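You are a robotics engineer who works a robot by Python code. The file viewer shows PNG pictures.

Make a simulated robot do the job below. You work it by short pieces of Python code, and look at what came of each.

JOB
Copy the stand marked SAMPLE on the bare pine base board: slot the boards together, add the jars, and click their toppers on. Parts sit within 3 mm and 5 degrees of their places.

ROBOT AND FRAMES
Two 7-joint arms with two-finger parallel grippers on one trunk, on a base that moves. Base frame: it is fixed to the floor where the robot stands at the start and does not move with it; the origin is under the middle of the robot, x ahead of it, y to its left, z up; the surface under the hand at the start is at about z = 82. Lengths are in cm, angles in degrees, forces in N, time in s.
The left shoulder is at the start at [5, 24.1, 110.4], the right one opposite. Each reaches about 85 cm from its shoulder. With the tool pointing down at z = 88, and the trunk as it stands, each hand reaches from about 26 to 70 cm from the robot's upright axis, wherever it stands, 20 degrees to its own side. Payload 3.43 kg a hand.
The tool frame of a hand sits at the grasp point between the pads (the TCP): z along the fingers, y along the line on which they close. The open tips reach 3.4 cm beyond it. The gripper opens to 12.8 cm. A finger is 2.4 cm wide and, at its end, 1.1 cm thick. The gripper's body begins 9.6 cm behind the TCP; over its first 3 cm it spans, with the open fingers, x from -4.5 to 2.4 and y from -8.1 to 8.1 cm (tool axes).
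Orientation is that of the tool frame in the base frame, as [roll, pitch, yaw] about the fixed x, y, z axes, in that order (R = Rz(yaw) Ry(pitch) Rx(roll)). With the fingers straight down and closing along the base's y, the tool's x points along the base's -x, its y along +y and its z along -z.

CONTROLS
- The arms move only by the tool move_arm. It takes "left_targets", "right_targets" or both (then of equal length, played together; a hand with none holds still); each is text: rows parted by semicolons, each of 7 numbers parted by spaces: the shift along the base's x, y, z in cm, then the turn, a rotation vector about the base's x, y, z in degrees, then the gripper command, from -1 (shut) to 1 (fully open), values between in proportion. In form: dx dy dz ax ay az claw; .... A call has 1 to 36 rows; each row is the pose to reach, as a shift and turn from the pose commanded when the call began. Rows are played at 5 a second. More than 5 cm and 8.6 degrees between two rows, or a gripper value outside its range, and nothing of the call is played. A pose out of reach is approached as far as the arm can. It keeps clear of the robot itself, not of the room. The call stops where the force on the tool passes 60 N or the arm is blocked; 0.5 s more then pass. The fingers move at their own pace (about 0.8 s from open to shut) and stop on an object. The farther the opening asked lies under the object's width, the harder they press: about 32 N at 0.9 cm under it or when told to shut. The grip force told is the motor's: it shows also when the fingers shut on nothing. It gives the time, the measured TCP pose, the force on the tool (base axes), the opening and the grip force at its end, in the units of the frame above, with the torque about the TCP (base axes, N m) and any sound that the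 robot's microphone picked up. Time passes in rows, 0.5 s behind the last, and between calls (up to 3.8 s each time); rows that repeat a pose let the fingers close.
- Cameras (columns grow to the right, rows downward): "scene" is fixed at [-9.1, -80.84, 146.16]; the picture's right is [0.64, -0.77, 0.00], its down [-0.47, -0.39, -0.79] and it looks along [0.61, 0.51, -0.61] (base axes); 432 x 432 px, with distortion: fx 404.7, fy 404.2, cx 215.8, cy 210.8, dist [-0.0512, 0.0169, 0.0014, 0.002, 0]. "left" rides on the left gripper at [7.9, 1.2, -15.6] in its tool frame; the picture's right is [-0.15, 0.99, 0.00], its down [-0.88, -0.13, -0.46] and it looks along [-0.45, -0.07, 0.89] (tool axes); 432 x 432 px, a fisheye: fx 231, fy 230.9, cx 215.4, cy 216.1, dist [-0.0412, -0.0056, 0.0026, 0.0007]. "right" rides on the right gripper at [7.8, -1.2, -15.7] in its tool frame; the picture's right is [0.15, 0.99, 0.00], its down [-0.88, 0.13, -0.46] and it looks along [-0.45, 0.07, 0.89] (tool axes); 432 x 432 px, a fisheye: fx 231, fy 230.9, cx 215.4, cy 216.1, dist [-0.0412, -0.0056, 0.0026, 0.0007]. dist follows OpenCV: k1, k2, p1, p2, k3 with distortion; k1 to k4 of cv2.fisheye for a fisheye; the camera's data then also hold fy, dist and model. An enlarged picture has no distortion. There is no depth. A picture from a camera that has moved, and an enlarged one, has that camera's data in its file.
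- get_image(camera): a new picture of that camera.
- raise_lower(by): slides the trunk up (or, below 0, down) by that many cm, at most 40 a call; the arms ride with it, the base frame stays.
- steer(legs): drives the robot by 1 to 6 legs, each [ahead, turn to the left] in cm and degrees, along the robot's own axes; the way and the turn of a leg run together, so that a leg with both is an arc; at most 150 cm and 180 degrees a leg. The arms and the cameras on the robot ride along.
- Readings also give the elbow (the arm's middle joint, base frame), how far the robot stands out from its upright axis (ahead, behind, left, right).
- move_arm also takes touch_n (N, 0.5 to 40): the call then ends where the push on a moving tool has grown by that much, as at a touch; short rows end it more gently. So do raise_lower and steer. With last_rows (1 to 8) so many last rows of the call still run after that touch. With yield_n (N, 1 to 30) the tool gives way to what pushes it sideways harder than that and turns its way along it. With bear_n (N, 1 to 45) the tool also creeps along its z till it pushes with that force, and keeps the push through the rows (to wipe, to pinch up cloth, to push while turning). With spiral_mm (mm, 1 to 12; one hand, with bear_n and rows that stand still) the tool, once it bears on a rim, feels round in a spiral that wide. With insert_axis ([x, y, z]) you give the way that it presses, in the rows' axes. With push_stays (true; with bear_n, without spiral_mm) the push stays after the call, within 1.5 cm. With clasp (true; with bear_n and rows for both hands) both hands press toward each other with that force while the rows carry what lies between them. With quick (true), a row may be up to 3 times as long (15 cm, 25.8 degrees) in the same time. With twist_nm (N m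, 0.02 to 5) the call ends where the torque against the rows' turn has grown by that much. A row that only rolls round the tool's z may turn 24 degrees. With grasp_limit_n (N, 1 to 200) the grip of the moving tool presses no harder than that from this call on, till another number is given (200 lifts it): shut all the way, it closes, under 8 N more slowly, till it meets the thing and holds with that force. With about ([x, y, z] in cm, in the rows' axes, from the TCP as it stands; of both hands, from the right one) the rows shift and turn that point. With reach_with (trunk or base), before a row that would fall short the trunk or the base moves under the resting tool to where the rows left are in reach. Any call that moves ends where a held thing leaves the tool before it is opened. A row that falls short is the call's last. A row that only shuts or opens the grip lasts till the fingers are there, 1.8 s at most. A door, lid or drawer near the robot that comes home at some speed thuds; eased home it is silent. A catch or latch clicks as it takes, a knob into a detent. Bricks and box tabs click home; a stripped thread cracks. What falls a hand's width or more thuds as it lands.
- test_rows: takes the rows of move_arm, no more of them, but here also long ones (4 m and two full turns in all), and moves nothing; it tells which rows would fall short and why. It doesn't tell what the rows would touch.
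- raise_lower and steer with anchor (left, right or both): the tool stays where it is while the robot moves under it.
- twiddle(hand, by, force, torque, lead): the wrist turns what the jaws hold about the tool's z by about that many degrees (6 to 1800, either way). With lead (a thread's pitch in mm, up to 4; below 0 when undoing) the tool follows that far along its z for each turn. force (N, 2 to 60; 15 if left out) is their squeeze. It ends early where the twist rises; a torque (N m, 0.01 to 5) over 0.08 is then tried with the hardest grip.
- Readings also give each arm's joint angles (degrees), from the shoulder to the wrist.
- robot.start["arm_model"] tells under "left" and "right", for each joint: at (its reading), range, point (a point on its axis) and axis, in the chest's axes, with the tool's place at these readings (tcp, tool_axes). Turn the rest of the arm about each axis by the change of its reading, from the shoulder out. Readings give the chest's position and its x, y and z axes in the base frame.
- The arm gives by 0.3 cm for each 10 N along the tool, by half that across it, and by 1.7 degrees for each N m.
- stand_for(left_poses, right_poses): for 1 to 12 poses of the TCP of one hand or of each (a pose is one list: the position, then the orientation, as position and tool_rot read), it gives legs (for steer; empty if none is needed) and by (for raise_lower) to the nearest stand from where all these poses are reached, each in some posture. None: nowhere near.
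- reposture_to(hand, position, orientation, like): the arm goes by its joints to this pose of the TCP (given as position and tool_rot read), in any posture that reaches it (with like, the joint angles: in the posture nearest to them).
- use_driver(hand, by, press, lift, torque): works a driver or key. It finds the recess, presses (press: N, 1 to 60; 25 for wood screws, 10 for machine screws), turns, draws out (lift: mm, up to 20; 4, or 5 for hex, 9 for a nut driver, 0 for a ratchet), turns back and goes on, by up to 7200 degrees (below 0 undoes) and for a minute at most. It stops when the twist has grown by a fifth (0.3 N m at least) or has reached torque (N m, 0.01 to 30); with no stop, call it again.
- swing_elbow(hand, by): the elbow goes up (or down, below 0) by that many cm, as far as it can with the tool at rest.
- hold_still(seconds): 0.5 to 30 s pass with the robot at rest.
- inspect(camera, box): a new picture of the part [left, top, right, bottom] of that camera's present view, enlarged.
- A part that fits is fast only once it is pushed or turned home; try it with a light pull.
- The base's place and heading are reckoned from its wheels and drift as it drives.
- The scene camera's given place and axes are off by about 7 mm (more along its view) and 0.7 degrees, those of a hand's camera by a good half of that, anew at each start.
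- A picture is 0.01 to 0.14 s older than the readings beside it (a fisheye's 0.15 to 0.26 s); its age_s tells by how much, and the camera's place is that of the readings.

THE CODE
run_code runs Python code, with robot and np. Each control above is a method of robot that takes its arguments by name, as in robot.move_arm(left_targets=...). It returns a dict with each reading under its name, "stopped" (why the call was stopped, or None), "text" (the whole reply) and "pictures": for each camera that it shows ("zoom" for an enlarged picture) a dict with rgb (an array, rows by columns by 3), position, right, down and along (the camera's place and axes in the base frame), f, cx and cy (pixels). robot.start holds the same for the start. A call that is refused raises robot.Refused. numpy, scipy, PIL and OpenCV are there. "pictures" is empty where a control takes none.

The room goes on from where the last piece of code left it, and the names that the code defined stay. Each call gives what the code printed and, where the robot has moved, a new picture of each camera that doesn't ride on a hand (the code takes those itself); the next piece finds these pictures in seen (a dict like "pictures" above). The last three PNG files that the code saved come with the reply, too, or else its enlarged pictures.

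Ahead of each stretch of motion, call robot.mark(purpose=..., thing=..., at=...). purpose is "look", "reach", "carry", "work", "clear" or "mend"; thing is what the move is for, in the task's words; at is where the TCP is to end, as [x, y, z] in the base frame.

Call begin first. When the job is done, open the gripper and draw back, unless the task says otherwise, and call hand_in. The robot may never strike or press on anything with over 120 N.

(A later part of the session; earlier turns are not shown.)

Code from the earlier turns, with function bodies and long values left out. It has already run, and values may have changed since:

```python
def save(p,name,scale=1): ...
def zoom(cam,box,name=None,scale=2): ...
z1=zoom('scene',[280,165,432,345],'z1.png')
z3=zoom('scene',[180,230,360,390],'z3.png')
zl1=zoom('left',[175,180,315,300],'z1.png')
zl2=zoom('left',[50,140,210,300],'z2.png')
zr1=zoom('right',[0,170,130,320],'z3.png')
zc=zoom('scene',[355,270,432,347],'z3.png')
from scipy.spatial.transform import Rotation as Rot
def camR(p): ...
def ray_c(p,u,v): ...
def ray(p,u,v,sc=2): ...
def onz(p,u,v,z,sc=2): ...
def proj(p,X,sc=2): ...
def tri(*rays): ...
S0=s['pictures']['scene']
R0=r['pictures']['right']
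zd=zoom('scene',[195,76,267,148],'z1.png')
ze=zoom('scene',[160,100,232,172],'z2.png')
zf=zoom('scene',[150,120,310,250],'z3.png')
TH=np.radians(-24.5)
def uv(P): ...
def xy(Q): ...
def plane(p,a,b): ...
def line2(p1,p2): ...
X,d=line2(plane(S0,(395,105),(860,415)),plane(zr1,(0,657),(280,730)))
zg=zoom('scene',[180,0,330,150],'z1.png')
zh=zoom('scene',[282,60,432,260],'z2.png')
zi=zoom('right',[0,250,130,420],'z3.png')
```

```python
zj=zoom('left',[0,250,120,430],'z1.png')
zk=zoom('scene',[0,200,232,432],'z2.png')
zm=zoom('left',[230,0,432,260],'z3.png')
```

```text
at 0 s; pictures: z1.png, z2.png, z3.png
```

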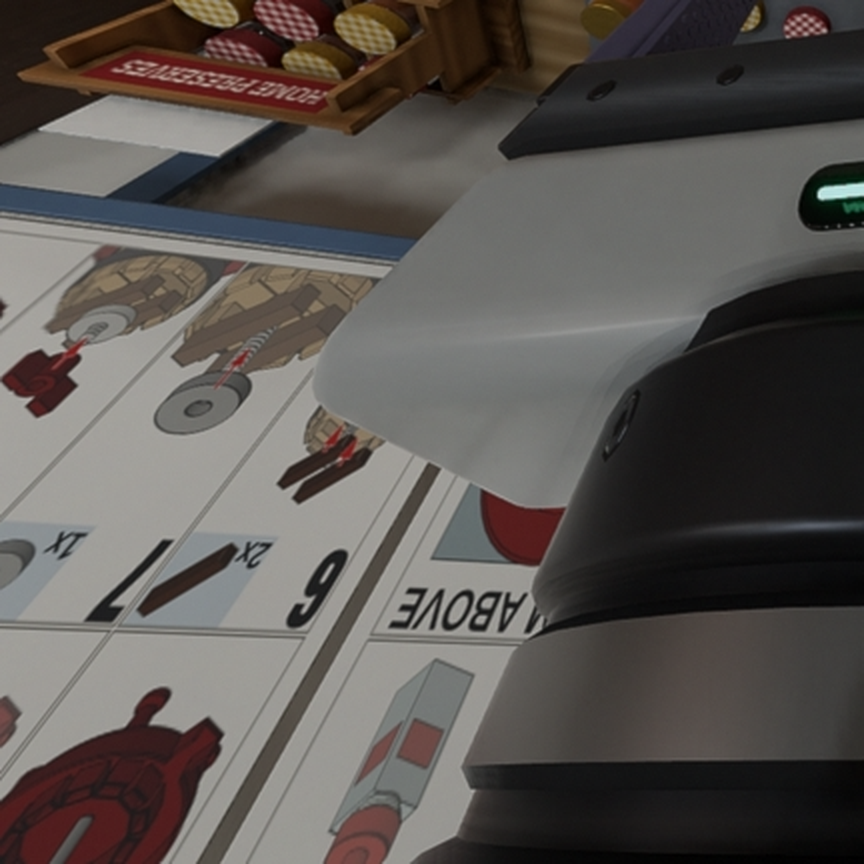

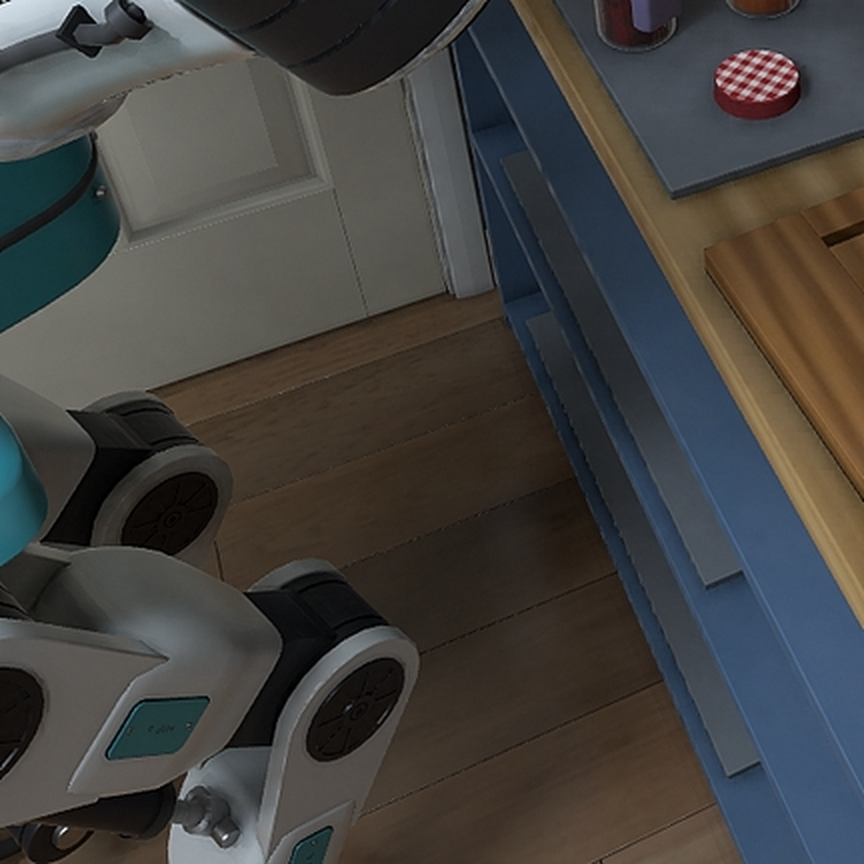

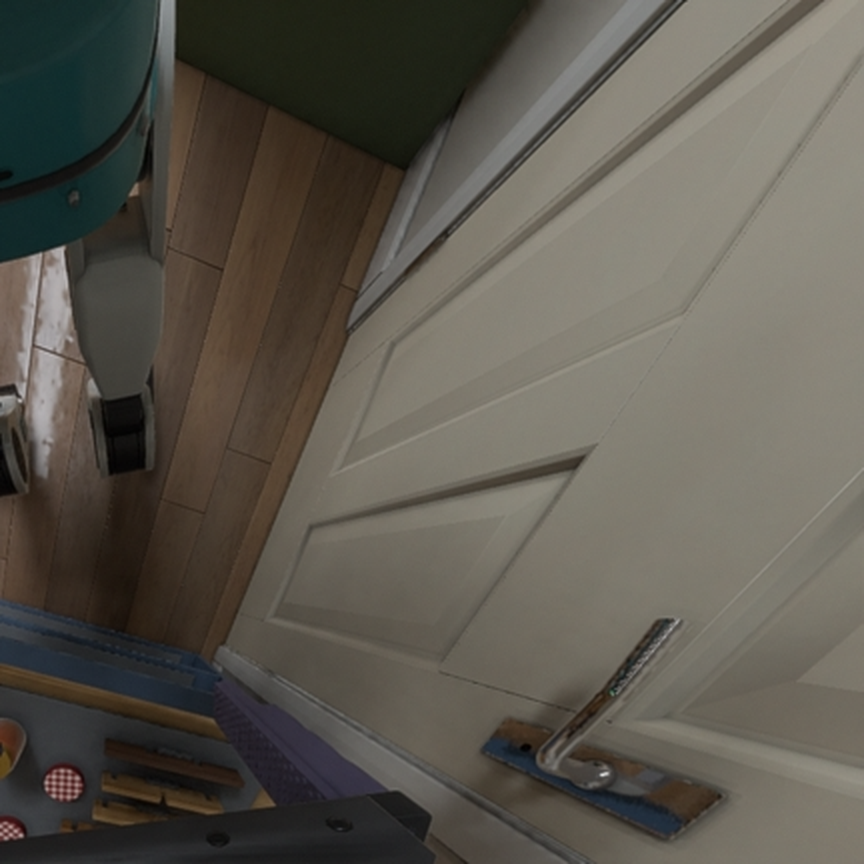

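```python
def T(*r):
    X,e=tri(*r); return uv(X),e
print('sheet bottom',T(ray(zh,683,458),ray(zi,252,283)))
print('sheet cross',T(ray(zh,688,27),ray(zi,325,841)))
print('washer',T(ray(zh,384,104),ray(zi,578,546),ray(zj,199,408)))
print('from above corner',T(ray(zg,675,158),ray(zj,372,638)))
print('sign corner',T(ray(z1,0,0),ray(zr1,0,0)) if 0 else '')
print('sign top right',T(ray(zh,814,838),ray(zi,261,62),ray(zj,18,75)))
print('card top right',T(ray(zh,733,660),ray(zi,305,146),ray(zj,38,131)))
print('door floor',uv(np.array([onz(zk,450,292,0),onz(zk,160,390,0),onz(zm,225,645,0),onz(zm,348,335,0)])))
print('door handle',T(ray(zm,670,622),ray(S0,40,176)))
print('knee',tri(ray(zk,355,710),ray(R0,530,180)))
print('left table edge',uv(np.array([onz(ze,200,187,81.6),onz(ze,560,115,81.6)])))
print('post', [uv(onz(zd,535,470,z)) for z in (82,86,90)])
```

```text
sheet bottom (array([[ 80.59, -36.6 , 109.54]]), [0.28, 0.28])
sheet cross (array([[ 94.27, -18.73, 122.15]]), [1.8, 1.8])
washer (array([[ 81.93, -13.67, 116.55]]), [0.33, 0.38, 0.13])
from above corner (array([[ 84.23,   3.01, 124.02]]), [0.15, 0.15])
sign corner 
sign top right (array([[ 79.71, -48.22,  99.07]]), [0.14, 0.36, 0.4])
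card top right (array([[ 80.57, -41.68, 102.83]]), [0.19, 0.46, 0.32])
door floor [[ 40.65  65.55   0.  ]
 [  3.7   64.93   0.  ]
 [ 39.7   65.73   0.  ]
 [-38.67  63.48   0.  ]]
door handle (array([[ 22.21,  58.46, 101.69]]), [0.23, 0.23])
knee (array([ 13.33, -15.57,  35.14]), [0.43, 0.43])
left table edge [[73.81 59.47 81.6 ]
 [86.56 59.66 81.6 ]]
post [array([[95.31, 48.58, 82.  ]]), array([[90.94, 40.73, 86.  ]]), array([[86.57, 32.88, 90.  ]])]
at 0 s; pictures: none, as the robot has not moved
```

```python
zn=zoom('scene',[10,0,125,115],'z1.png')
zo=zoom('scene',[110,60,220,220],'z2.png')
zp=zoom('right',[330,240,432,400],'z3.png')
```

```text
at 0 s; pictures: z1.png, z2.png, z3.png
```

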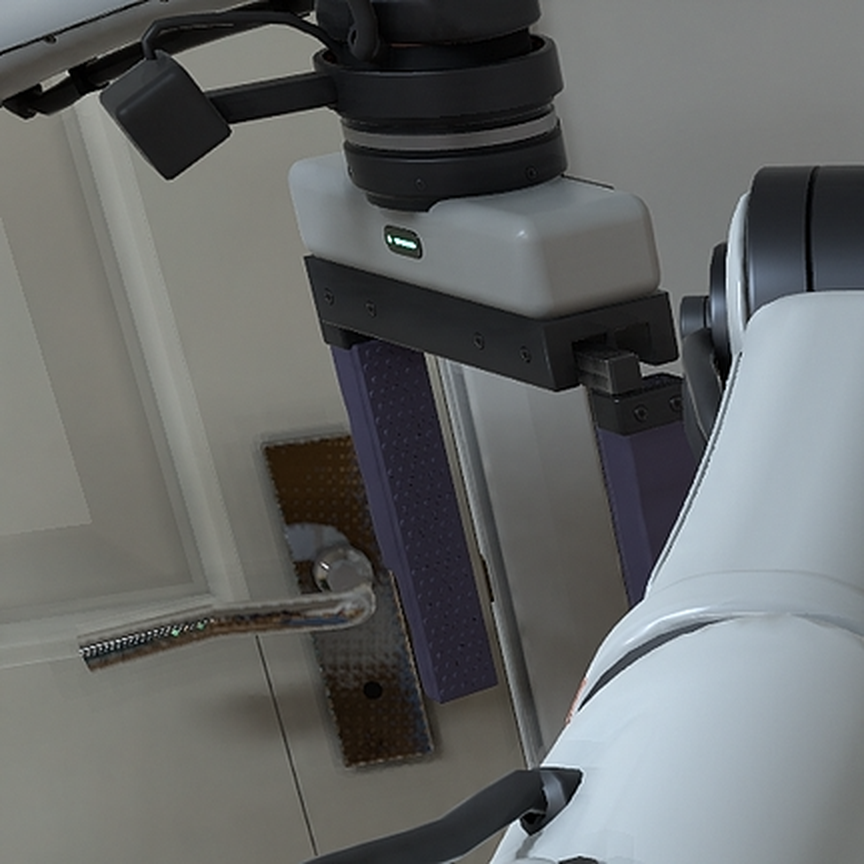

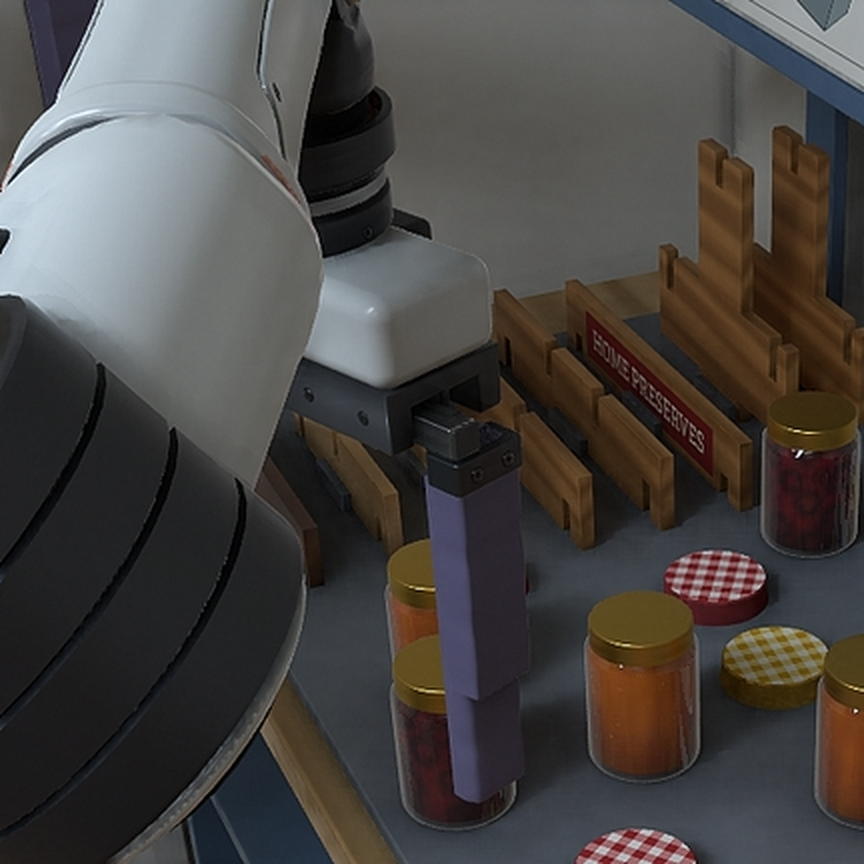

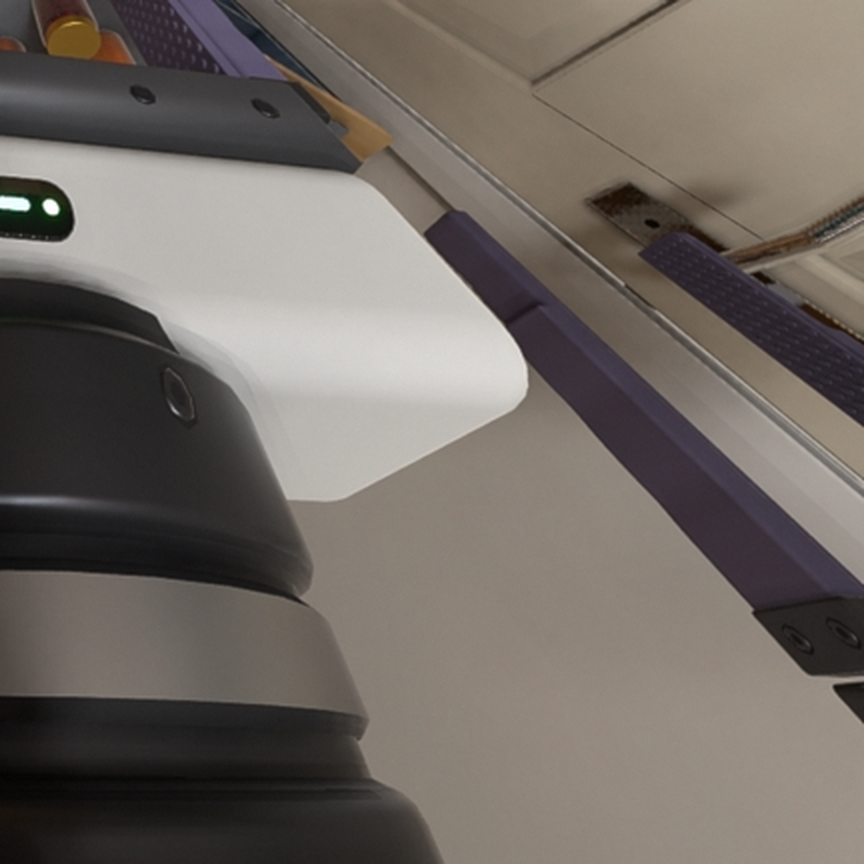

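```python
def pose(rd,h):
    return np.array(rd[h+'_position'],float),Rot.from_euler('xyz',rd[h+'_tool_rot'],degrees=True).as_matrix()
def axdist(p,u,v,P,R):
    o,d=ray(p,u,v); o=R.T@(o-P); d=R.T@d
    t=-(o[:2]@d[:2])/(d[:2]@d[:2]); X=o+t*d; return X,np.hypot(*X[:2]).round(2)
def onplane(p,u,v,P,R,ax,val):
    o,d=ray(p,u,v); o=R.T@(o-P); d=R.T@d; return o+d*(val-o[ax])/d[ax]
PL,RL=pose(robot.start,'left'); PR,RR=pose(robot.start,'right')
for q in [(314,62),(558,50),(343,130),(566,150),(318,10),(540,10)]: print(q,axdist(zn,*q,PL,RL))
print('cam box',[onplane(zn,*q,PL,RL,1,0) for q in [(100,95),(170,180),(231,130),(163,55)]])
print('body end',[onplane(zn,*q,PL,RL,1,-6.8) for q in [(553,391),(678,358),(548,320),(667,292),(540,215),(648,200)]])
print('finger inner left',[onplane(zn,*q,PL,RL,1,6.4) for q in [(441,702),(497,685),(362,350),(425,352)]])
print('right finger outer',[onplane(zo,*q,PR,RR,1,-7.6) for q in [(477,802),(522,776),(478,700),(527,675),(460,497),(521,472),(458,463),(521,437)]])
print('right finger side',[onplane(zo,*q,PR,RR,0,1.2) for q in [(455,793),(477,802),(450,692),(478,700),(428,480),(460,497)]])
za1=zoom('scene',[282,215,354,287],'z1.png')
za2=zoom('scene',[312,170,384,242],'z2.png')
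za3=zoom('scene',[360,225,432,297],'z3.png')
```

```text
(314, 62) (array([  3.33,   1.88, -17.21]), np.float64(3.82))
(558, 50) (array([ -2.61,  -1.72, -17.14]), np.float64(3.12))
(343, 130) (array([  2.99,   1.71, -15.35]), np.float64(3.45))
(566, 150) (array([ -2.36,  -1.55, -14.39]), np.float64(2.83))
(318, 10) (array([  2.94,   1.68, -18.55]), np.float64(3.39))
(540, 10) (array([ -2.36,  -1.55, -18.22]), np.float64(2.82))
cam box [array([ 10.93,   0.  , -17.65]), array([  9.58,   0.  , -15.28]), array([  7.41,   0.  , -16.24]), array([  8.85,   0.  , -18.36])]
body end [array([ 3.02, -6.8 , -9.37]), array([-1.5 , -6.8 , -9.38]), array([  2.73,  -6.8 , -11.31]), array([ -1.5 ,  -6.8 , -11.28]), array([  2.33,  -6.8 , -14.1 ]), array([ -1.38,  -6.8 , -13.87])]
finger inner left [array([1.49, 6.4 , 3.79]), array([-0.79,  6.4 ,  3.84]), array([ 1.39,  6.4 , -7.96]), array([-0.83,  6.4 , -7.44])]
right finger outer [array([ 1.72, -7.6 ,  3.07]), array([-0.4, -7.6,  3.2]), array([ 1.32, -7.6 , -0.77]), array([-0.92, -7.6 , -0.59]), array([ 1.41, -7.6 , -8.13]), array([-1.19, -7.6 , -7.89]), array([ 1.38, -7.6 , -9.25]), array([-1.27, -7.6 , -9.05])]
right finger side [array([ 1.2 , -5.98,  3.78]), array([ 1.2 , -7.03,  3.65]), array([ 1.2 , -6.17, -0.4 ]), array([ 1.2 , -7.47, -0.65]), array([ 1.2 , -6.02, -8.06]), array([ 1.2 , -7.37, -7.96])]
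at 0 s; pictures: z1.png, z2.png, z3.png
```

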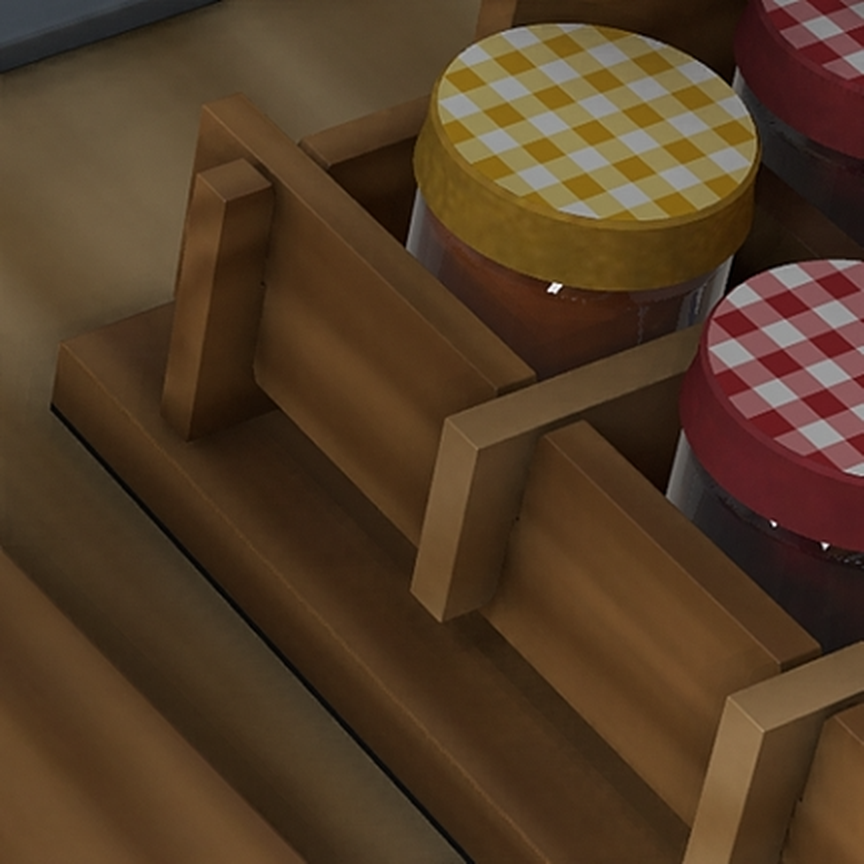

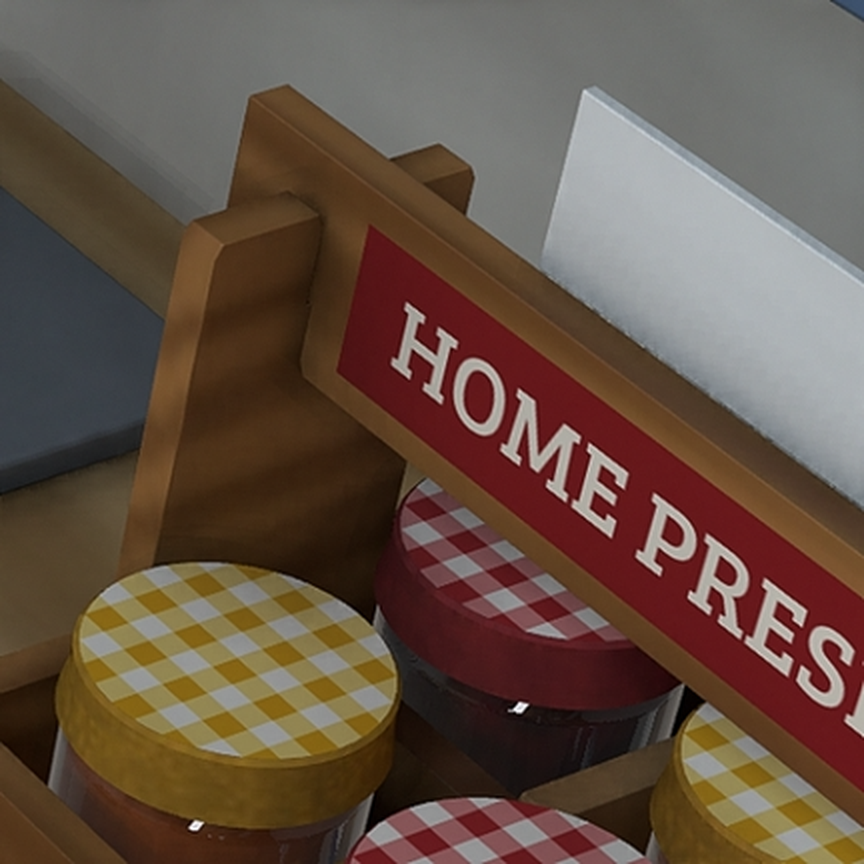

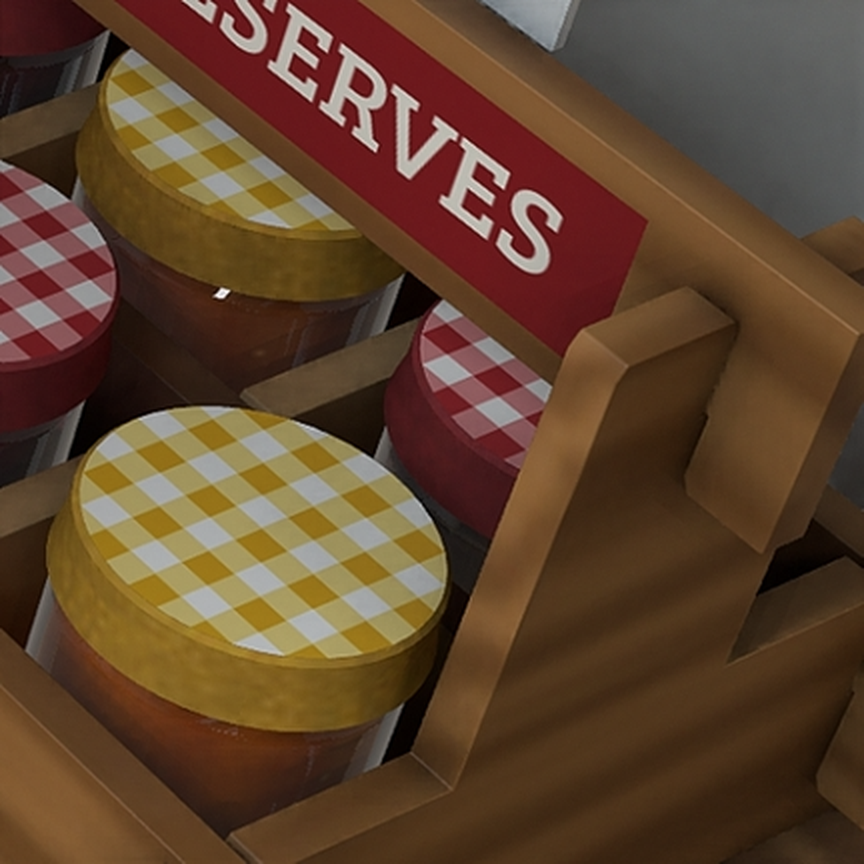

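```python
lib=r'''
import numpy as np, cv2
from scipy.spatial.transform import Rotation as Rot
from scipy.optimize import least_squares
from scipy.ndimage import map_coordinates, gaussian_filter
from PIL import Image
def Rz(a): return Rot.from_euler('z',a,degrees=True).as_matrix()
def Rv(v): return Rot.from_rotvec(np.radians(v)).as_matrix()
def HT(R=None,p=(0,0,0)):
    T=np.eye(4)
    if R is not None: T[:3,:3]=R
    T[:3,3]=p; return T
def ap(T,X): return np.asarray(X,float)@T[:3,:3].T+T[:3,3]
def notch(s,z,d,g,c,sg):
    # sg=+1: cut up from the bottom edge, going to +s ; sg=-1: cut down from the top edge, going to -s
    return [(s-sg*(g/2+c),z),(s-sg*g/2,z+sg*c),(s-sg*g/2,z+sg*d),(s+sg*g/2,z+sg*d),(s+sg*g/2,z+sg*c),(s+sg*(g/2+c),z)]
def outline(kind,P):
    g,c=P['g'],P['c']
    if kind=='end':
        o=[(-P['wE'],0),(-P['wT'],0),(-P['wT'],-P['hT']),(P['wT'],-P['hT']),(P['wT'],0),(P['wE'],0),(P['wE'],P['hE'])]
        o+=notch(P['xR'],P['hE'],P['dE'],g,c,-1)+[(P['wU'],P['hE']),(P['wU'],P['hU']-P['c2']),(P['wU']-P['c2'],P['hU'])]
        o+=notch(0,P['hU'],P['dU'],g,c,-1)+[(-P['wU']+P['c2'],P['hU']),(-P['wU'],P['hU']-P['c2']),(-P['wU'],P['hE'])]
        o+=notch(-P['xR'],P['hE'],P['dE'],g,c,-1)+[(-P['wE'],P['hE'])]
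        return o
    if kind=='rail': L,h,bn,bd,tn,td=P['lR'],P['hR'],[-P['yE'],P['yE']],P['dRb'],[P['yD'],-P['yD']],P['dRt']
    if kind=='div': L,h,bn,bd,tn,td=P['lD'],P['hD'],[-P['xR'],P['xR']],P['dDb'],[0],P['dDt']
    if kind=='spine': L,h,bn,bd,tn,td=P['lS'],P['hS'],[-P['yD'],P['yD']],P['dSb'],[],0
    if kind=='sign': L,h,bn,bd,tn,td=P['lG'],P['hG'],[-P['yE'],P['yE']],P['dGb'],[],0
    o=[(-L,0)]
    for s in bn: o+=notch(s,0,bd,g,c,1)
    o+=[(L,0),(L,h)]
    for s in tn: o+=notch(s,h,td,g,c,-1)
    return o+[(-L,h)]
def prism(o,a,b,T,axis='y'):
    o=np.array(o,float); n=len(o)
    if axis=='y': V=np.r_[np.c_[o[:,0],np.full(n,a),o[:,1]],np.c_[o[:,0],np.full(n,b),o[:,1]]]
    else: V=np.r_[np.c_[o,np.full(n,a)],np.c_[o,np.full(n,b)]]
    return ap(T,V)
def board(kind,P,T): return prism(outline(kind,P),-P['t']/2,P['t']/2,T)
def box(x0,x1,y0,y1,z0,z1,T): return prism([(x0,y0),(x1,y0),(x1,y1),(x0,y1)],z0,z1,T,'z')
NC=36
_a=np.arange(NC)*2*np.pi/NC; CIR=np.c_[np.cos(_a),np.sin(_a)]
def cyl(r0,r1,z0,z1,T): return ap(T,np.r_[np.c_[CIR*r0,np.full(NC,z0)],np.c_[CIR*r1,np.full(NC,z1)]])
def edges_of(V,name):
    n=len(V)//2; i=np.arange(n); j=(i+1)%n
    if name.startswith('hole'): return np.r_[np.c_[i+n,j+n]]
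    E=[np.c_[i,j],np.c_[i+n,j+n]]
    if n!=NC or not name.startswith('c_'): E.append(np.c_[i,i+n])
    return np.concatenate(E)
def faces_of(V):
    n=len(V)//2
    return [V[:n],V[n:]]+[V[[i,(i+1)%n,(i+1)%n+n,i+n]] for i in range(n)]
def occluded(o,X,M,eps=0.04):
    D=X-o; L=np.linalg.norm(D,axis=1); D=D/L[:,None]; occ=np.zeros(len(X),bool)
    for name,V in M.items():
        if name.startswith('hole'): continue
        c=V.mean(0); rad=np.linalg.norm(V-c,axis=1).max()
        tt=D@(c-o); near=(np.linalg.norm(o+D*tt[:,None]-c,axis=1)<rad)&~occ
        if not near.any(): continue
        idx=np.nonzero(near)[0]; Dn=D[idx]; Ln=L[idx]
        for F in faces_of(V):
            nn=np.cross(F-F.mean(0),np.roll(F,-1,0)-F.mean(0)).sum(0); a=np.linalg.norm(nn)
            if a<1e-9: continue
            nn/=a; den=Dn@nn; den=np.where(abs(den)<1e-9,1e-9,den); t=((F[0]-o)@nn)/den
            k=np.nonzero((t>0)&(t<Ln-eps))[0]
            if not len(k): continue
            H=o+Dn[k]*t[k,None]; ax=[q for q in range(3) if q!=np.argmax(abs(nn))]
            h=H[:,ax]; f=F[:,ax]; f2=np.roll(f,-1,0)
            dy=f2[:,1]-f[:,1]; dy=np.where(abs(dy)<1e-12,1e-12,dy)
            cr=((f[None,:,1]>h[:,None,1])!=(f2[None,:,1]>h[:,None,1]))&(h[:,None,0]<(f2[:,0]-f[:,0])[None]*(h[:,None,1]-f[None,:,1])/dy[None]+f[None,:,0])
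            occ[idx[k[cr.sum(1)%2==1]]]=True
    return occ
def seats(P):
    Y=Rz(90)
    return dict(endL=('end',HT(None,(0,P['yE'],0))),endR=('end',HT(None,(0,-P['yE'],0))),
      railF=('rail',HT(Y,(-P['xR'],0,P['zR']))),railB=('rail',HT(Y,(P['xR'],0,P['zR']))),
      divL=('div',HT(None,(0,P['yD'],P['zD']))),divR=('div',HT(None,(0,-P['yD'],P['zD']))),
      spine=('spine',HT(Y,(0,0,P['zS']))),sign=('sign',HT(Y,(0,0,P['zG']))))
'''
open('lib.py','w').write(lib); exec(lib)
P=dict(t=.9,g=1.0,c=.15,c2=.2,bx=9.5,by=14,hb=1.2,yE=11,wE=8.6,hE=5.2,wU=2.7,hU=14.5,dE=2.3,dU=1.8,wT=2.95,hT=1.1,xR=7,lR=12.8,hR=4.5,zR=1,dRb=2,dRt=2,
 yD=3.7,lD=9,hD=4,zD=2,dDb=2,dDt=1.5,lS=10,hS=3,zS=3,dSb=1.5,lG=12.8,hG=4,zG=11.5,dGb=1.5,
 sx=0,sy=0,sa=-23.5,bxx=38.2,byy=-53,ba=-21,z0=83.2,xs=3)
P['sx'],P['sy']=xy([79.9,-35.3,0])[0,:2]
for c_ in ('S','L','R'):
    for k in ('tx','ty','tz','rx','ry','rz'): P[c_+k]=0.
def fix(p,cam,P):
    q=dict(p); R=camR(p); t=np.array([P[cam+'tx'],P[cam+'ty'],P[cam+'tz']]); R2=R@Rv([P[cam+'rx'],P[cam+'ry'],P[cam+'rz']])
    q['position']=np.array(p['position'])+R@t; q['right'],q['down'],q['along']=R2.T; return q
TS=lambda P:HT(Rz(P['sa']),(P['sx'],P['sy'],P['z0']))
TB=lambda P:HT(Rz(P['ba']),(P['bxx'],P['byy'],P['z0']))
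obs=[]
def O(p,cam,fr,lst):
    for e,px in lst: obs.append((p,cam,fr,compile(e,'','eval'),px,e))
O(za1,'S',TS,[('-bx,by,0',(62,345)),('-bx,by,-hb',(51,405)),('-wE,yE+t/2,hE',(198,175)),('-wE,yE-t/2,hE',(224,201)),('-wE,yE-t/2,0',(187,441)),('-wE,yE+t/2,0',(161,411)),
('-xR-t/2,lR,zR+hR',(203,106)),('-xR+t/2,lR,zR+hR',(241,94)),('-lD,yD+t/2,zD+hD',(446,418)),('-lD,yD-t/2,zD+hD',(479,450)),('-lD,yD+t/2,zD',(411,588)),('-lD,yD-t/2,zD',(443,623)),('-lD,-yD+t/2,zD+hD',(728,696)),('-lD,-yD-t/2,zD+hD',(764,731)),
('-xR+g/2+c,yE+t/2,hE',(301,142)),('-xR-t/2,yD-g/2-c,zR+hR',(545,436))])
O(zc,'S',TS,[('-bx,-by,0',(207,729)),('-bx,-by,-hb',(181,788)),('-wE,-yE+t/2,hE',(163,333)),('-wE,-yE-t/2,hE',(199,368)),('-wE,-yE-t/2,0',(122,597)),('-wE,-yE+t/2,0',(86,558)),
('-xR-t/2,-lR,zR+hR',(331,412)),('-xR+t/2,-lR,zR+hR',(368,393)),('-xR-t/2,-lR,zR',(260,597)),('-xR+t/2,-lR,zR',(297,577)),('-wU,-yE-t/2,hE',(477,240)),('-wU,-yE+t/2,hE',(440,208)),('wU,-yE-t/2,hE',(733,124)),('-xs,-by,0',(496,584)),('xs,-by,0',(746,460))])
O(za3,'S',TS,[('-wU,-yE-t/2,hE',(452,790)),('wU,-yE-t/2,hE',(728,664)),('-wU+c2,-yE-t/2,hU',(627,366)),('-wU+c2,-yE+t/2,hU',(584,328)),('-t/2,-lG,zG+hG',(857,335)),('-t/2,-lG,zG',(763,554))])
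O(za2,'S',TS,[('-t/2,lG,zG+hG',(251,96)),('t/2,lG,zG+hG',(289,84)),('-wU+c2,yE+t/2,hU',(193,220)),('-wU+c2,yE-t/2,hU',(224,246)),('wU-c2,yE+t/2,hU',(439,143)),('wU-c2,yE-t/2,hU',(471,168))])
O(z3,'S',TB,[]) 
zbase=zoom('scene',[180,230,360,390])
O(zbase,'S',TB,[('-bx,by,0',(41,229)),('bx,by,0',(388,93)),('bx,-by,0',(793,510)),('-bx,-by,0',(386,728)),('-bx,-by,-hb',(385,753)),('-xs,yE+g/2,0',(193,213)),('xs,yE+g/2,0',(303,169)),('xs,-yE+g/2,0',(602,511)),('-xs,-yE+g/2,0',(478,575)),('-xs,-yE-g/2,0',(493,594))])
O(zr1,'R',TS,[('-t/2,-lG,zG+hG',(119,458)),('-bx,-by,0',(433,184)),('-xR-t/2,-lR,zR+hR',(349,253))])
O(zj,'L',TS,[('-t/2,-lG,zG+hG',(18,75)),('-t/2,lG,zG+hG',(353,124))])
O(R0,'R',TB,[('-bx,by,0',(366,326)),('-bx,-by,0',(130,221))])
def camprior(Q):
    return [Q[c+k]/(s1 if k[0]=='t' else s2) for c,s1,s2 in (('S',.5,.45),('L',.25,.25),('R',.25,.25)) for k in ('tx','ty','tz','rx','ry','rz')]
CAMK=[c+k for c in 'SLR' for k in ('tx','ty','tz','rx','ry','rz')]
free='t c c2 bx by hb yE wE hE wU hU xR lR hR zR yD lD hD zD lG hG zG sx sy sa bxx byy ba z0 xs'.split()+CAMK
def res(x):
    Q=dict(P); Q.update(zip(free,x)); r=[]
    for p,cam,fr,e,px,_ in obs: r+=list((proj(fix(p,cam,Q),ap(fr(Q),eval(e,{},Q)))[0]-px)/2)
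    return np.r_[r,camprior(Q),(Q['z0']-83.2)/.5]
sol=least_squares(res,[P[k] for k in free],loss='soft_l1')
P.update(zip(free,sol.x)); print({k:round(float(P[k]),2) for k in free})
rr=res(sol.x)[:2*len(obs)].reshape(-1,2)*2
for o_,e in zip(obs,rr):
    if np.hypot(*e)>2.5: print(o_[5],o_[1],e)
```

```text
{'t': 0.85, 'c': 0.12, 'c2': 0.19, 'bx': 9.49, 'by': 13.98, 'hb': 1.68, 'yE': 10.95, 'wE': 8.97, 'hE': 6.0, 'wU': 2.96, 'hU': 15.0, 'xR': 7.32, 'lR': 12.97, 'hR': 4.75, 'zR': 1.23, 'yD': 3.63, 'lD': 9.01, 'hD': 4.11, 'zD': 1.93, 'lG': 12.96, 'hG': 4.45, 'zG': 11.55, 'sx': 57.67, 'sy': -64.88, 'sa': -23.35, 'bxx': 38.02, 'byy': -52.75, 'ba': -20.43, 'z0': 83.16, 'xs': 2.97, 'Stx': 0.68, 'Sty': 0.25, 'Stz': 0.28, 'Srx': 0.03, 'Sry': -0.71, 'Srz': -0.12, 'Ltx': 0.04, 'Lty': -0.06, 'Ltz': 0.04, 'Lrx': 0.04, 'Lry': 0.11, 'Lrz': 0.18, 'Rtx': 0.03, 'Rty': 0.03, 'Rtz': -0.21, 'Rrx': 0.11, 'Rry': -0.17, 'Rrz': 0.12}
-bx,by,0 S [-1.03 -3.36]
-wE,yE-t/2,0 S [0.48 2.57]
-wE,yE+t/2,0 S [0.39 4.99]
-xR+g/2+c,yE+t/2,hE S [-0.12 -3.13]
-bx,-by,0 S [-1.23 -2.25]
-wE,-yE-t/2,0 S [-2.85  1.06]
-wE,-yE+t/2,0 S [-1.7   3.22]
-wU,-yE+t/2,hE S [-2.85 -0.93]
-wU+c2,-yE-t/2,hU S [3.26 0.52]
-t/2,-lG,zG+hG S [ 2.21 -1.23]
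-bx,by,0 R [2.86 4.69]
-bx,-by,0 R [-3.8 -0.1]
at 0 s; pictures: 029_zoom.png
```

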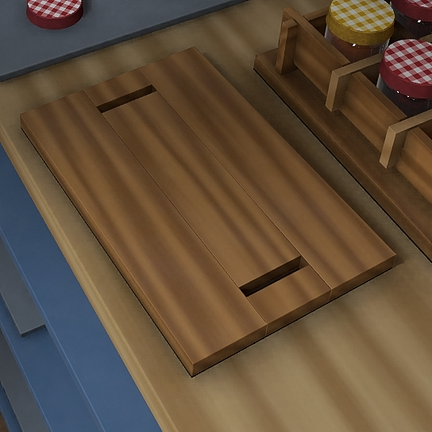

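```python
lib2=r'''
def toolT(rd,h): 
    p,R=pose(rd,h); return HT(R,p)
def gripper(T,gap,pre='g',side=1):
    M={}
    for i,s in enumerate((1,-1)):
        a,b=sorted((s*gap/2,s*(gap/2+1.1))); M[pre+'tip%d'%i]=box(-1.25,1.25,a,b,-.6,3.45,T)
        a,b=sorted((s*gap/2,s*(gap/2+1.5))); M[pre+'fin%d'%i]=box(-1.35,1.35,a,b,-9.6,-.6,T)
    M[pre+'body']=box(-2.4,2.45,-6.9,6.9,-14.2,-9.45,T)
    M[pre+'wrist']=cyl(3.5,3.5,-27,-14.2,T)
    return M
def samples(p,M,names,occ,step=5,m=5):
    o=np.array(p['position']); S=[]
    for nm in names:
        V=M[nm]; E=edges_of(V,nm); px=proj(p,V,1); dep=(V-o)@camR(p)[:,2]
        if nm.startswith('c_'):
            n=NC; c=V[:n].mean(0); rad=V[:n]-c; s=np.einsum('ij,ij->i',rad,V[:n]-o)/np.linalg.norm(rad,axis=1)
            k=[i if abs(s[i])<abs(s[(i+1)%n]) else (i+1)%n for i in range(n) if s[i]*s[(i+1)%n]<0]
            if k: E=np.r_[E,[[i,i+n] for i in k]]
        for i,j in E:
            if dep[i]<1 or dep[j]<1: continue
            L=np.linalg.norm(px[i]-px[j])
            if nm.startswith('c_') and abs(i-j)!=NC: fr=[.5]
            elif L<7: continue
            else: n=max(1,int(min(L,3000)/step)); fr=(3+(L-6)*(np.arange(n)+.5)/n)/L
            S+=[(nm,i,j,f) for f in fr]
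    if not S: return []
    X=np.array([M[n][i]*(1-f)+M[n][j]*f for n,i,j,f in S]); q=proj(p,X,1)
    ok=(q>m).all(1)&(q<431-m).all(1); idx=np.nonzero(ok)[0]
    if not len(idx): return []
    idx=idx[~occluded(o,X[idx],{**M,**occ})]
    return [S[k] for k in idx]
def spts(M,S):
    A=np.array([M[n][i] for n,i,j,f in S]); B=np.array([M[n][j] for n,i,j,f in S]); f=np.array([s[3] for s in S])[:,None]
    return A*(1-f)+B*f,B-A
def search(p,M,S,R,thr=.02):
    if '_im' not in p: p['_im']=np.log(gaussian_filter(p['rgb'].astype(float),(.6,.6,0))+12)
    X,D=spts(M,S); q=proj(p,X,1); t=proj(p,X+D*1e-3,1)-q; t/=np.linalg.norm(t,axis=1)[:,None]; n=np.c_[-t[:,1],t[:,0]]
    r=np.arange(-R-1,R+1.01,.5); a=np.arange(-2,2.1,1)
    G=q[:,None,None,:]+n[:,None,None,:]*r[None,:,None,None]+t[:,None,None,:]*a[None,None,:,None]
    pr=np.stack([map_coordinates(p['_im'][...,c],[G[...,1],G[...,0]],order=1,mode='nearest').mean(2) for c in range(3)],-1)
    g=np.linalg.norm(pr[:,2:]-pr[:,:-2],axis=-1)/np.sqrt(3); rr=r[1:-1]
    pk=(g[:,1:-1]>=g[:,:-2])&(g[:,1:-1]>g[:,2:])
    sc=np.where(pk,np.sqrt(g[:,1:-1])*np.exp(-.5*(rr[1:-1]/(.7*R))**2),0); k=sc.argmax(1)+1; i=np.arange(len(S))
    y0,y1,y2=g[i,k-1],g[i,k],g[i,k+1]; off=rr[k]+.5*np.clip(.5*(y0-y2)/np.minimum(y0-2*y1+y2,-1e-9),-1,1)
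    ok=(sc.max(1)>0)&(y1>thr)
    return q+n*off[:,None],n,ok,np.clip(y1/.08,.3,1)
def efit(P,free,views,model,prior=None,Rs=(8,5,3,2),step=5,w=.35,verbose=True,camfix=None,nfev=12):
    # views: dict(p=picture,cam='S'|'L'|'R',names=[prefixes] or None,occ={},key=state key)
    P=dict(P); cf=camfix or (lambda v,Q:fix(v['p'],v['cam'],Q))
    for R in Rs:
        D=[]
        for v in views:
            M=model(P,v.get('key')); p=cf(v,P)
            names=[n for n in M if not n.startswith('x_') and (v.get('names') is None or any(n.startswith(a) for a in v['names']))]
            S=samples(p,M,names,v.get('occ',{}),step)
            if not S: continue
            if '_im' in v['p']: p['_im']=v['p']['_im']
            q,n,ok,wt=search(p,M,S,R*v.get('rs',1)); v['p']['_im']=p['_im']
            if v.get('mask') is not None: ok&=v['mask'](q*2)
            S=[s for s,k in zip(S,ok) if k]
            if not S: continue
            nm=sorted(set(s[0] for s in S)); off=dict(zip(nm,np.cumsum([0]+[len(M[a]) for a in nm])))
            D.append((v,nm,np.array([off[s[0]]+s[1] for s in S]),np.array([off[s[0]]+s[2] for s in S]),np.array([s[3] for s in S])[:,None],q[ok],n[ok],wt[ok]*v.get('w',1)))
        sc=max(.5,R/4)
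        def raw(Q):
            cache={}; out=[]
            for v,nm,I,J,f,q,n,wt in D:
                k=v.get('key')
                if k not in cache: cache[k]=model(Q,k)
                V=np.concatenate([cache[k][a] for a in nm]); out.append(((proj(cf(v,Q),V[I]*(1-f)+V[J]*f,1)-q)*n).sum(1))
            return out
        W=np.concatenate([d[-1] for d in D])*w
        def res(x):
            Q=dict(P); Q.update(zip(free,x)); e=np.concatenate(raw(Q))
            e=np.sign(e)*sc*np.sqrt(np.log1p((e/sc)**2))*W
            return np.r_[e,(x-x0)*.05,prior(Q) if prior else []]
        x0=np.array([P[k] for k in free],float); x=x0.copy()
        for it in range(nfev):
            r0=res(x)
            if it%4==0 or it==nfev-1:
                # iteratively reweighted Gauss-Newton
                Q=dict(P); Q.update(zip(free,x)); e0=np.concatenate(raw(Q)); p0=np.array(prior(Q) if prior else [],float); J=[];Jp=[]
                for k in free:
                    Q2=dict(Q); Q2[k]+=1e-3; J.append((np.concatenate(raw(Q2))-e0)/1e-3); Jp.append((np.array(prior(Q2) if prior else [],float)-p0)/1e-3)
                J=np.array(J).T; Jp=np.array(Jp).T.reshape(len(p0),len(free))
            Q=dict(P); Q.update(zip(free,x)); e0=np.concatenate(raw(Q)); p0=np.array(prior(Q) if prior else [],float)
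            ww=W**2/(1+(e0/sc)**2)
            H=J.T@(J*ww[:,None])+Jp.T@Jp+np.eye(len(free))*.1
            x=x-np.linalg.solve(H,J.T@(ww*e0)+Jp.T@p0+.1*(x-x0))
        P.update(zip(free,x))
    sd=dict(zip(free,np.sqrt(np.diag(np.linalg.inv(H)))))
    if verbose:
        print('views:',[(len(e),round(float(np.median(abs(e))),2)) for e in raw(P)])
        print(' '.join('%s=%.3f(%.2f)'%(k,P[k],sd[k]) for k in free))
    return P
def overlay(v,P,model,name=None,camfix=None,gain=1.5,names=None):
    p=(camfix or (lambda v,Q:fix(v['p'],v['cam'],Q)))(v,P); M=model(P,v.get('key'))
    im=np.clip(np.array(Image.fromarray(p['rgb'].astype(np.uint8)).resize((864,864),Image.LANCZOS))*float(gain),0,255).astype(np.uint8).copy()
    S=samples(p,M,[n for n in M if not n.startswith('x_') and (names is None or any(n.startswith(a) for a in names))],v.get('occ',{}),3,0)
    if S:
        for u,w in proj(p,spts(M,S)[0],2): cv2.circle(im,(int(round(u*16)),int(round(w*16))),14,(0,255,255),-1,cv2.LINE_AA,4)
    if name: Image.fromarray(im).save(name)
    return im
'''
open('lib2.py','w').write(lib2); exec(lib2)
BO=dict(spine='spine',div1='div',div2='div',rail1='rail',rail2='rail',sign='sign',end1='end',end2='end')
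for n,u in zip(BO,(50.2,55.4,60.6,65.9,71.1,76.3,81.5,86.7)):
    P[n+'x'],P[n+'y']=xy([u,36.8,0])[0,:2]; P[n+'a']=65.5; P[n+'l']=0.
JAR=dict(d1=(50.7,4.8),o1=(53.5,13.5),o2=(60.7,4.6),o3=(69.4,-3.6),d2=(78.6,20.7),d3=(86.6,11.0))
TOP=dict(r1=(55.9,-5.4),r2=(70.45,16.3),r3=(58.35,21.8),y1=(69.8,7.85),y2=(78.25,-3.9),y3=(86.35,20.4))
for n,q in {**JAR,**TOP}.items(): P[n+'x'],P[n+'y']=xy([*q,0])[0,:2]
P.update(zm=82.0,rJ=2.85,rL=2.6,hJ=8.5,hL=1.4,rT0=2.95,rT1=2.75,hTo=1.5,zTo=7.4,jX=3.65,jY=7.3,zS=3,hS=3,hT=1.4,dE=2.6,dRb=2.2,dRt=2.1,dDb=2,dU=2,dGb=1.5,hH=1.5,lH=2.5,tH=.6,gH=.5)
def rackT(P,n): return HT(Rz(P[n+'a']),(P[n+'x'],P[n+'y'],P['zm']))@HT(Rv([P[n+'l'],0,0]))@HT(None,(0,0,P['hT'] if BO[n]=='end' else 0))
def baseM(P,T,pre):
    M={pre+'base':box(-P['bx'],P['bx'],-P['by'],P['by'],-P['hb'],0,T)}
    for s in (1,-1): M['hole'+pre+str(s)]=box(-P['xs'],P['xs'],s*P['yE']-P['gB']/2,s*P['yE']+P['gB']/2,-1,0,T)
    return M
P['gB']=1.0
def jarM(P,T,n): return {'c_lid'+n:cyl(P['rL'],P['rL'],P['hJ']-P['hL'],P['hJ'],T),'x_jar'+n:cyl(P['rJ'],P['rJ'],0,P['hJ']-P['hL']-.3,T)}
def sampleM(P):
    T=TS(P); M=baseM(P,T,'s_'); M={k:v for k,v in M.items() if not k.startswith('hole')}
    for n,(k,S_) in seats(P).items(): M['s_'+n]=board(k,P,T@S_)
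    for i in (-1,1):
        for j in (-1,0,1):
            Tj=T@HT(None,(i*P['jX'],j*P['jY'],0)); M['c_s%d%d'%(i,j)]=cyl(P['rT0'],P['rT1'],P['zTo'],P['zTo']+P['hTo'],Tj); M['x_s%d%d'%(i,j)]=cyl(P['rJ'],P['rJ'],0,P['zTo'],Tj)
    return M
def model0(P,key=None):
    M={}
    if key in(None,'S'): M.update(sampleM(P)); M.update(baseM(P,TB(P),'b_'))
    if key in(None,'M'):
        for n,k in BO.items():
            M['k_'+n]=board(k,P,rackT(P,n))
            Th=HT(Rz(P[n+'a']),(P[n+'x'],P[n+'y'],P['zm']))
            M['x_h'+n]=box(-P['lH'],P['lH'],P['gH'],P['gH']+P['tH'],0,P['hH'],Th)
        for n in JAR: M.update(jarM(P,HT(None,(P[n+'x'],P[n+'y'],P['zm'])),n))
        for n in TOP: M['c_top'+n]=cyl(P['rT0'],P['rT1'],0,P['hTo'],HT(None,(P[n+'x'],P[n+'y'],P['zm'])))
    return M
G0={**gripper(toolT(robot.start,'left'),12.8,'gl'),**gripper(toolT(robot.start,'right'),12.8,'gr')}
overlay(dict(p=z1,cam='S',occ=G0),P,model0,'z1.png') if 0 else None
zsam=zoom('scene',[280,165,432,345]); zrack=zoom('scene',[130,70,260,200])
overlay(dict(p=zsam,cam='S',occ=G0),P,model0,'z1.png');overlay(dict(p=zrack,cam='S',occ=G0),P,model0,'z2.png');overlay(dict(p=zl1,cam='L',occ=G0),P,model0,'z3.png');
```

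```text
at 0 s; pictures: z1.png, z2.png, z3.png
```

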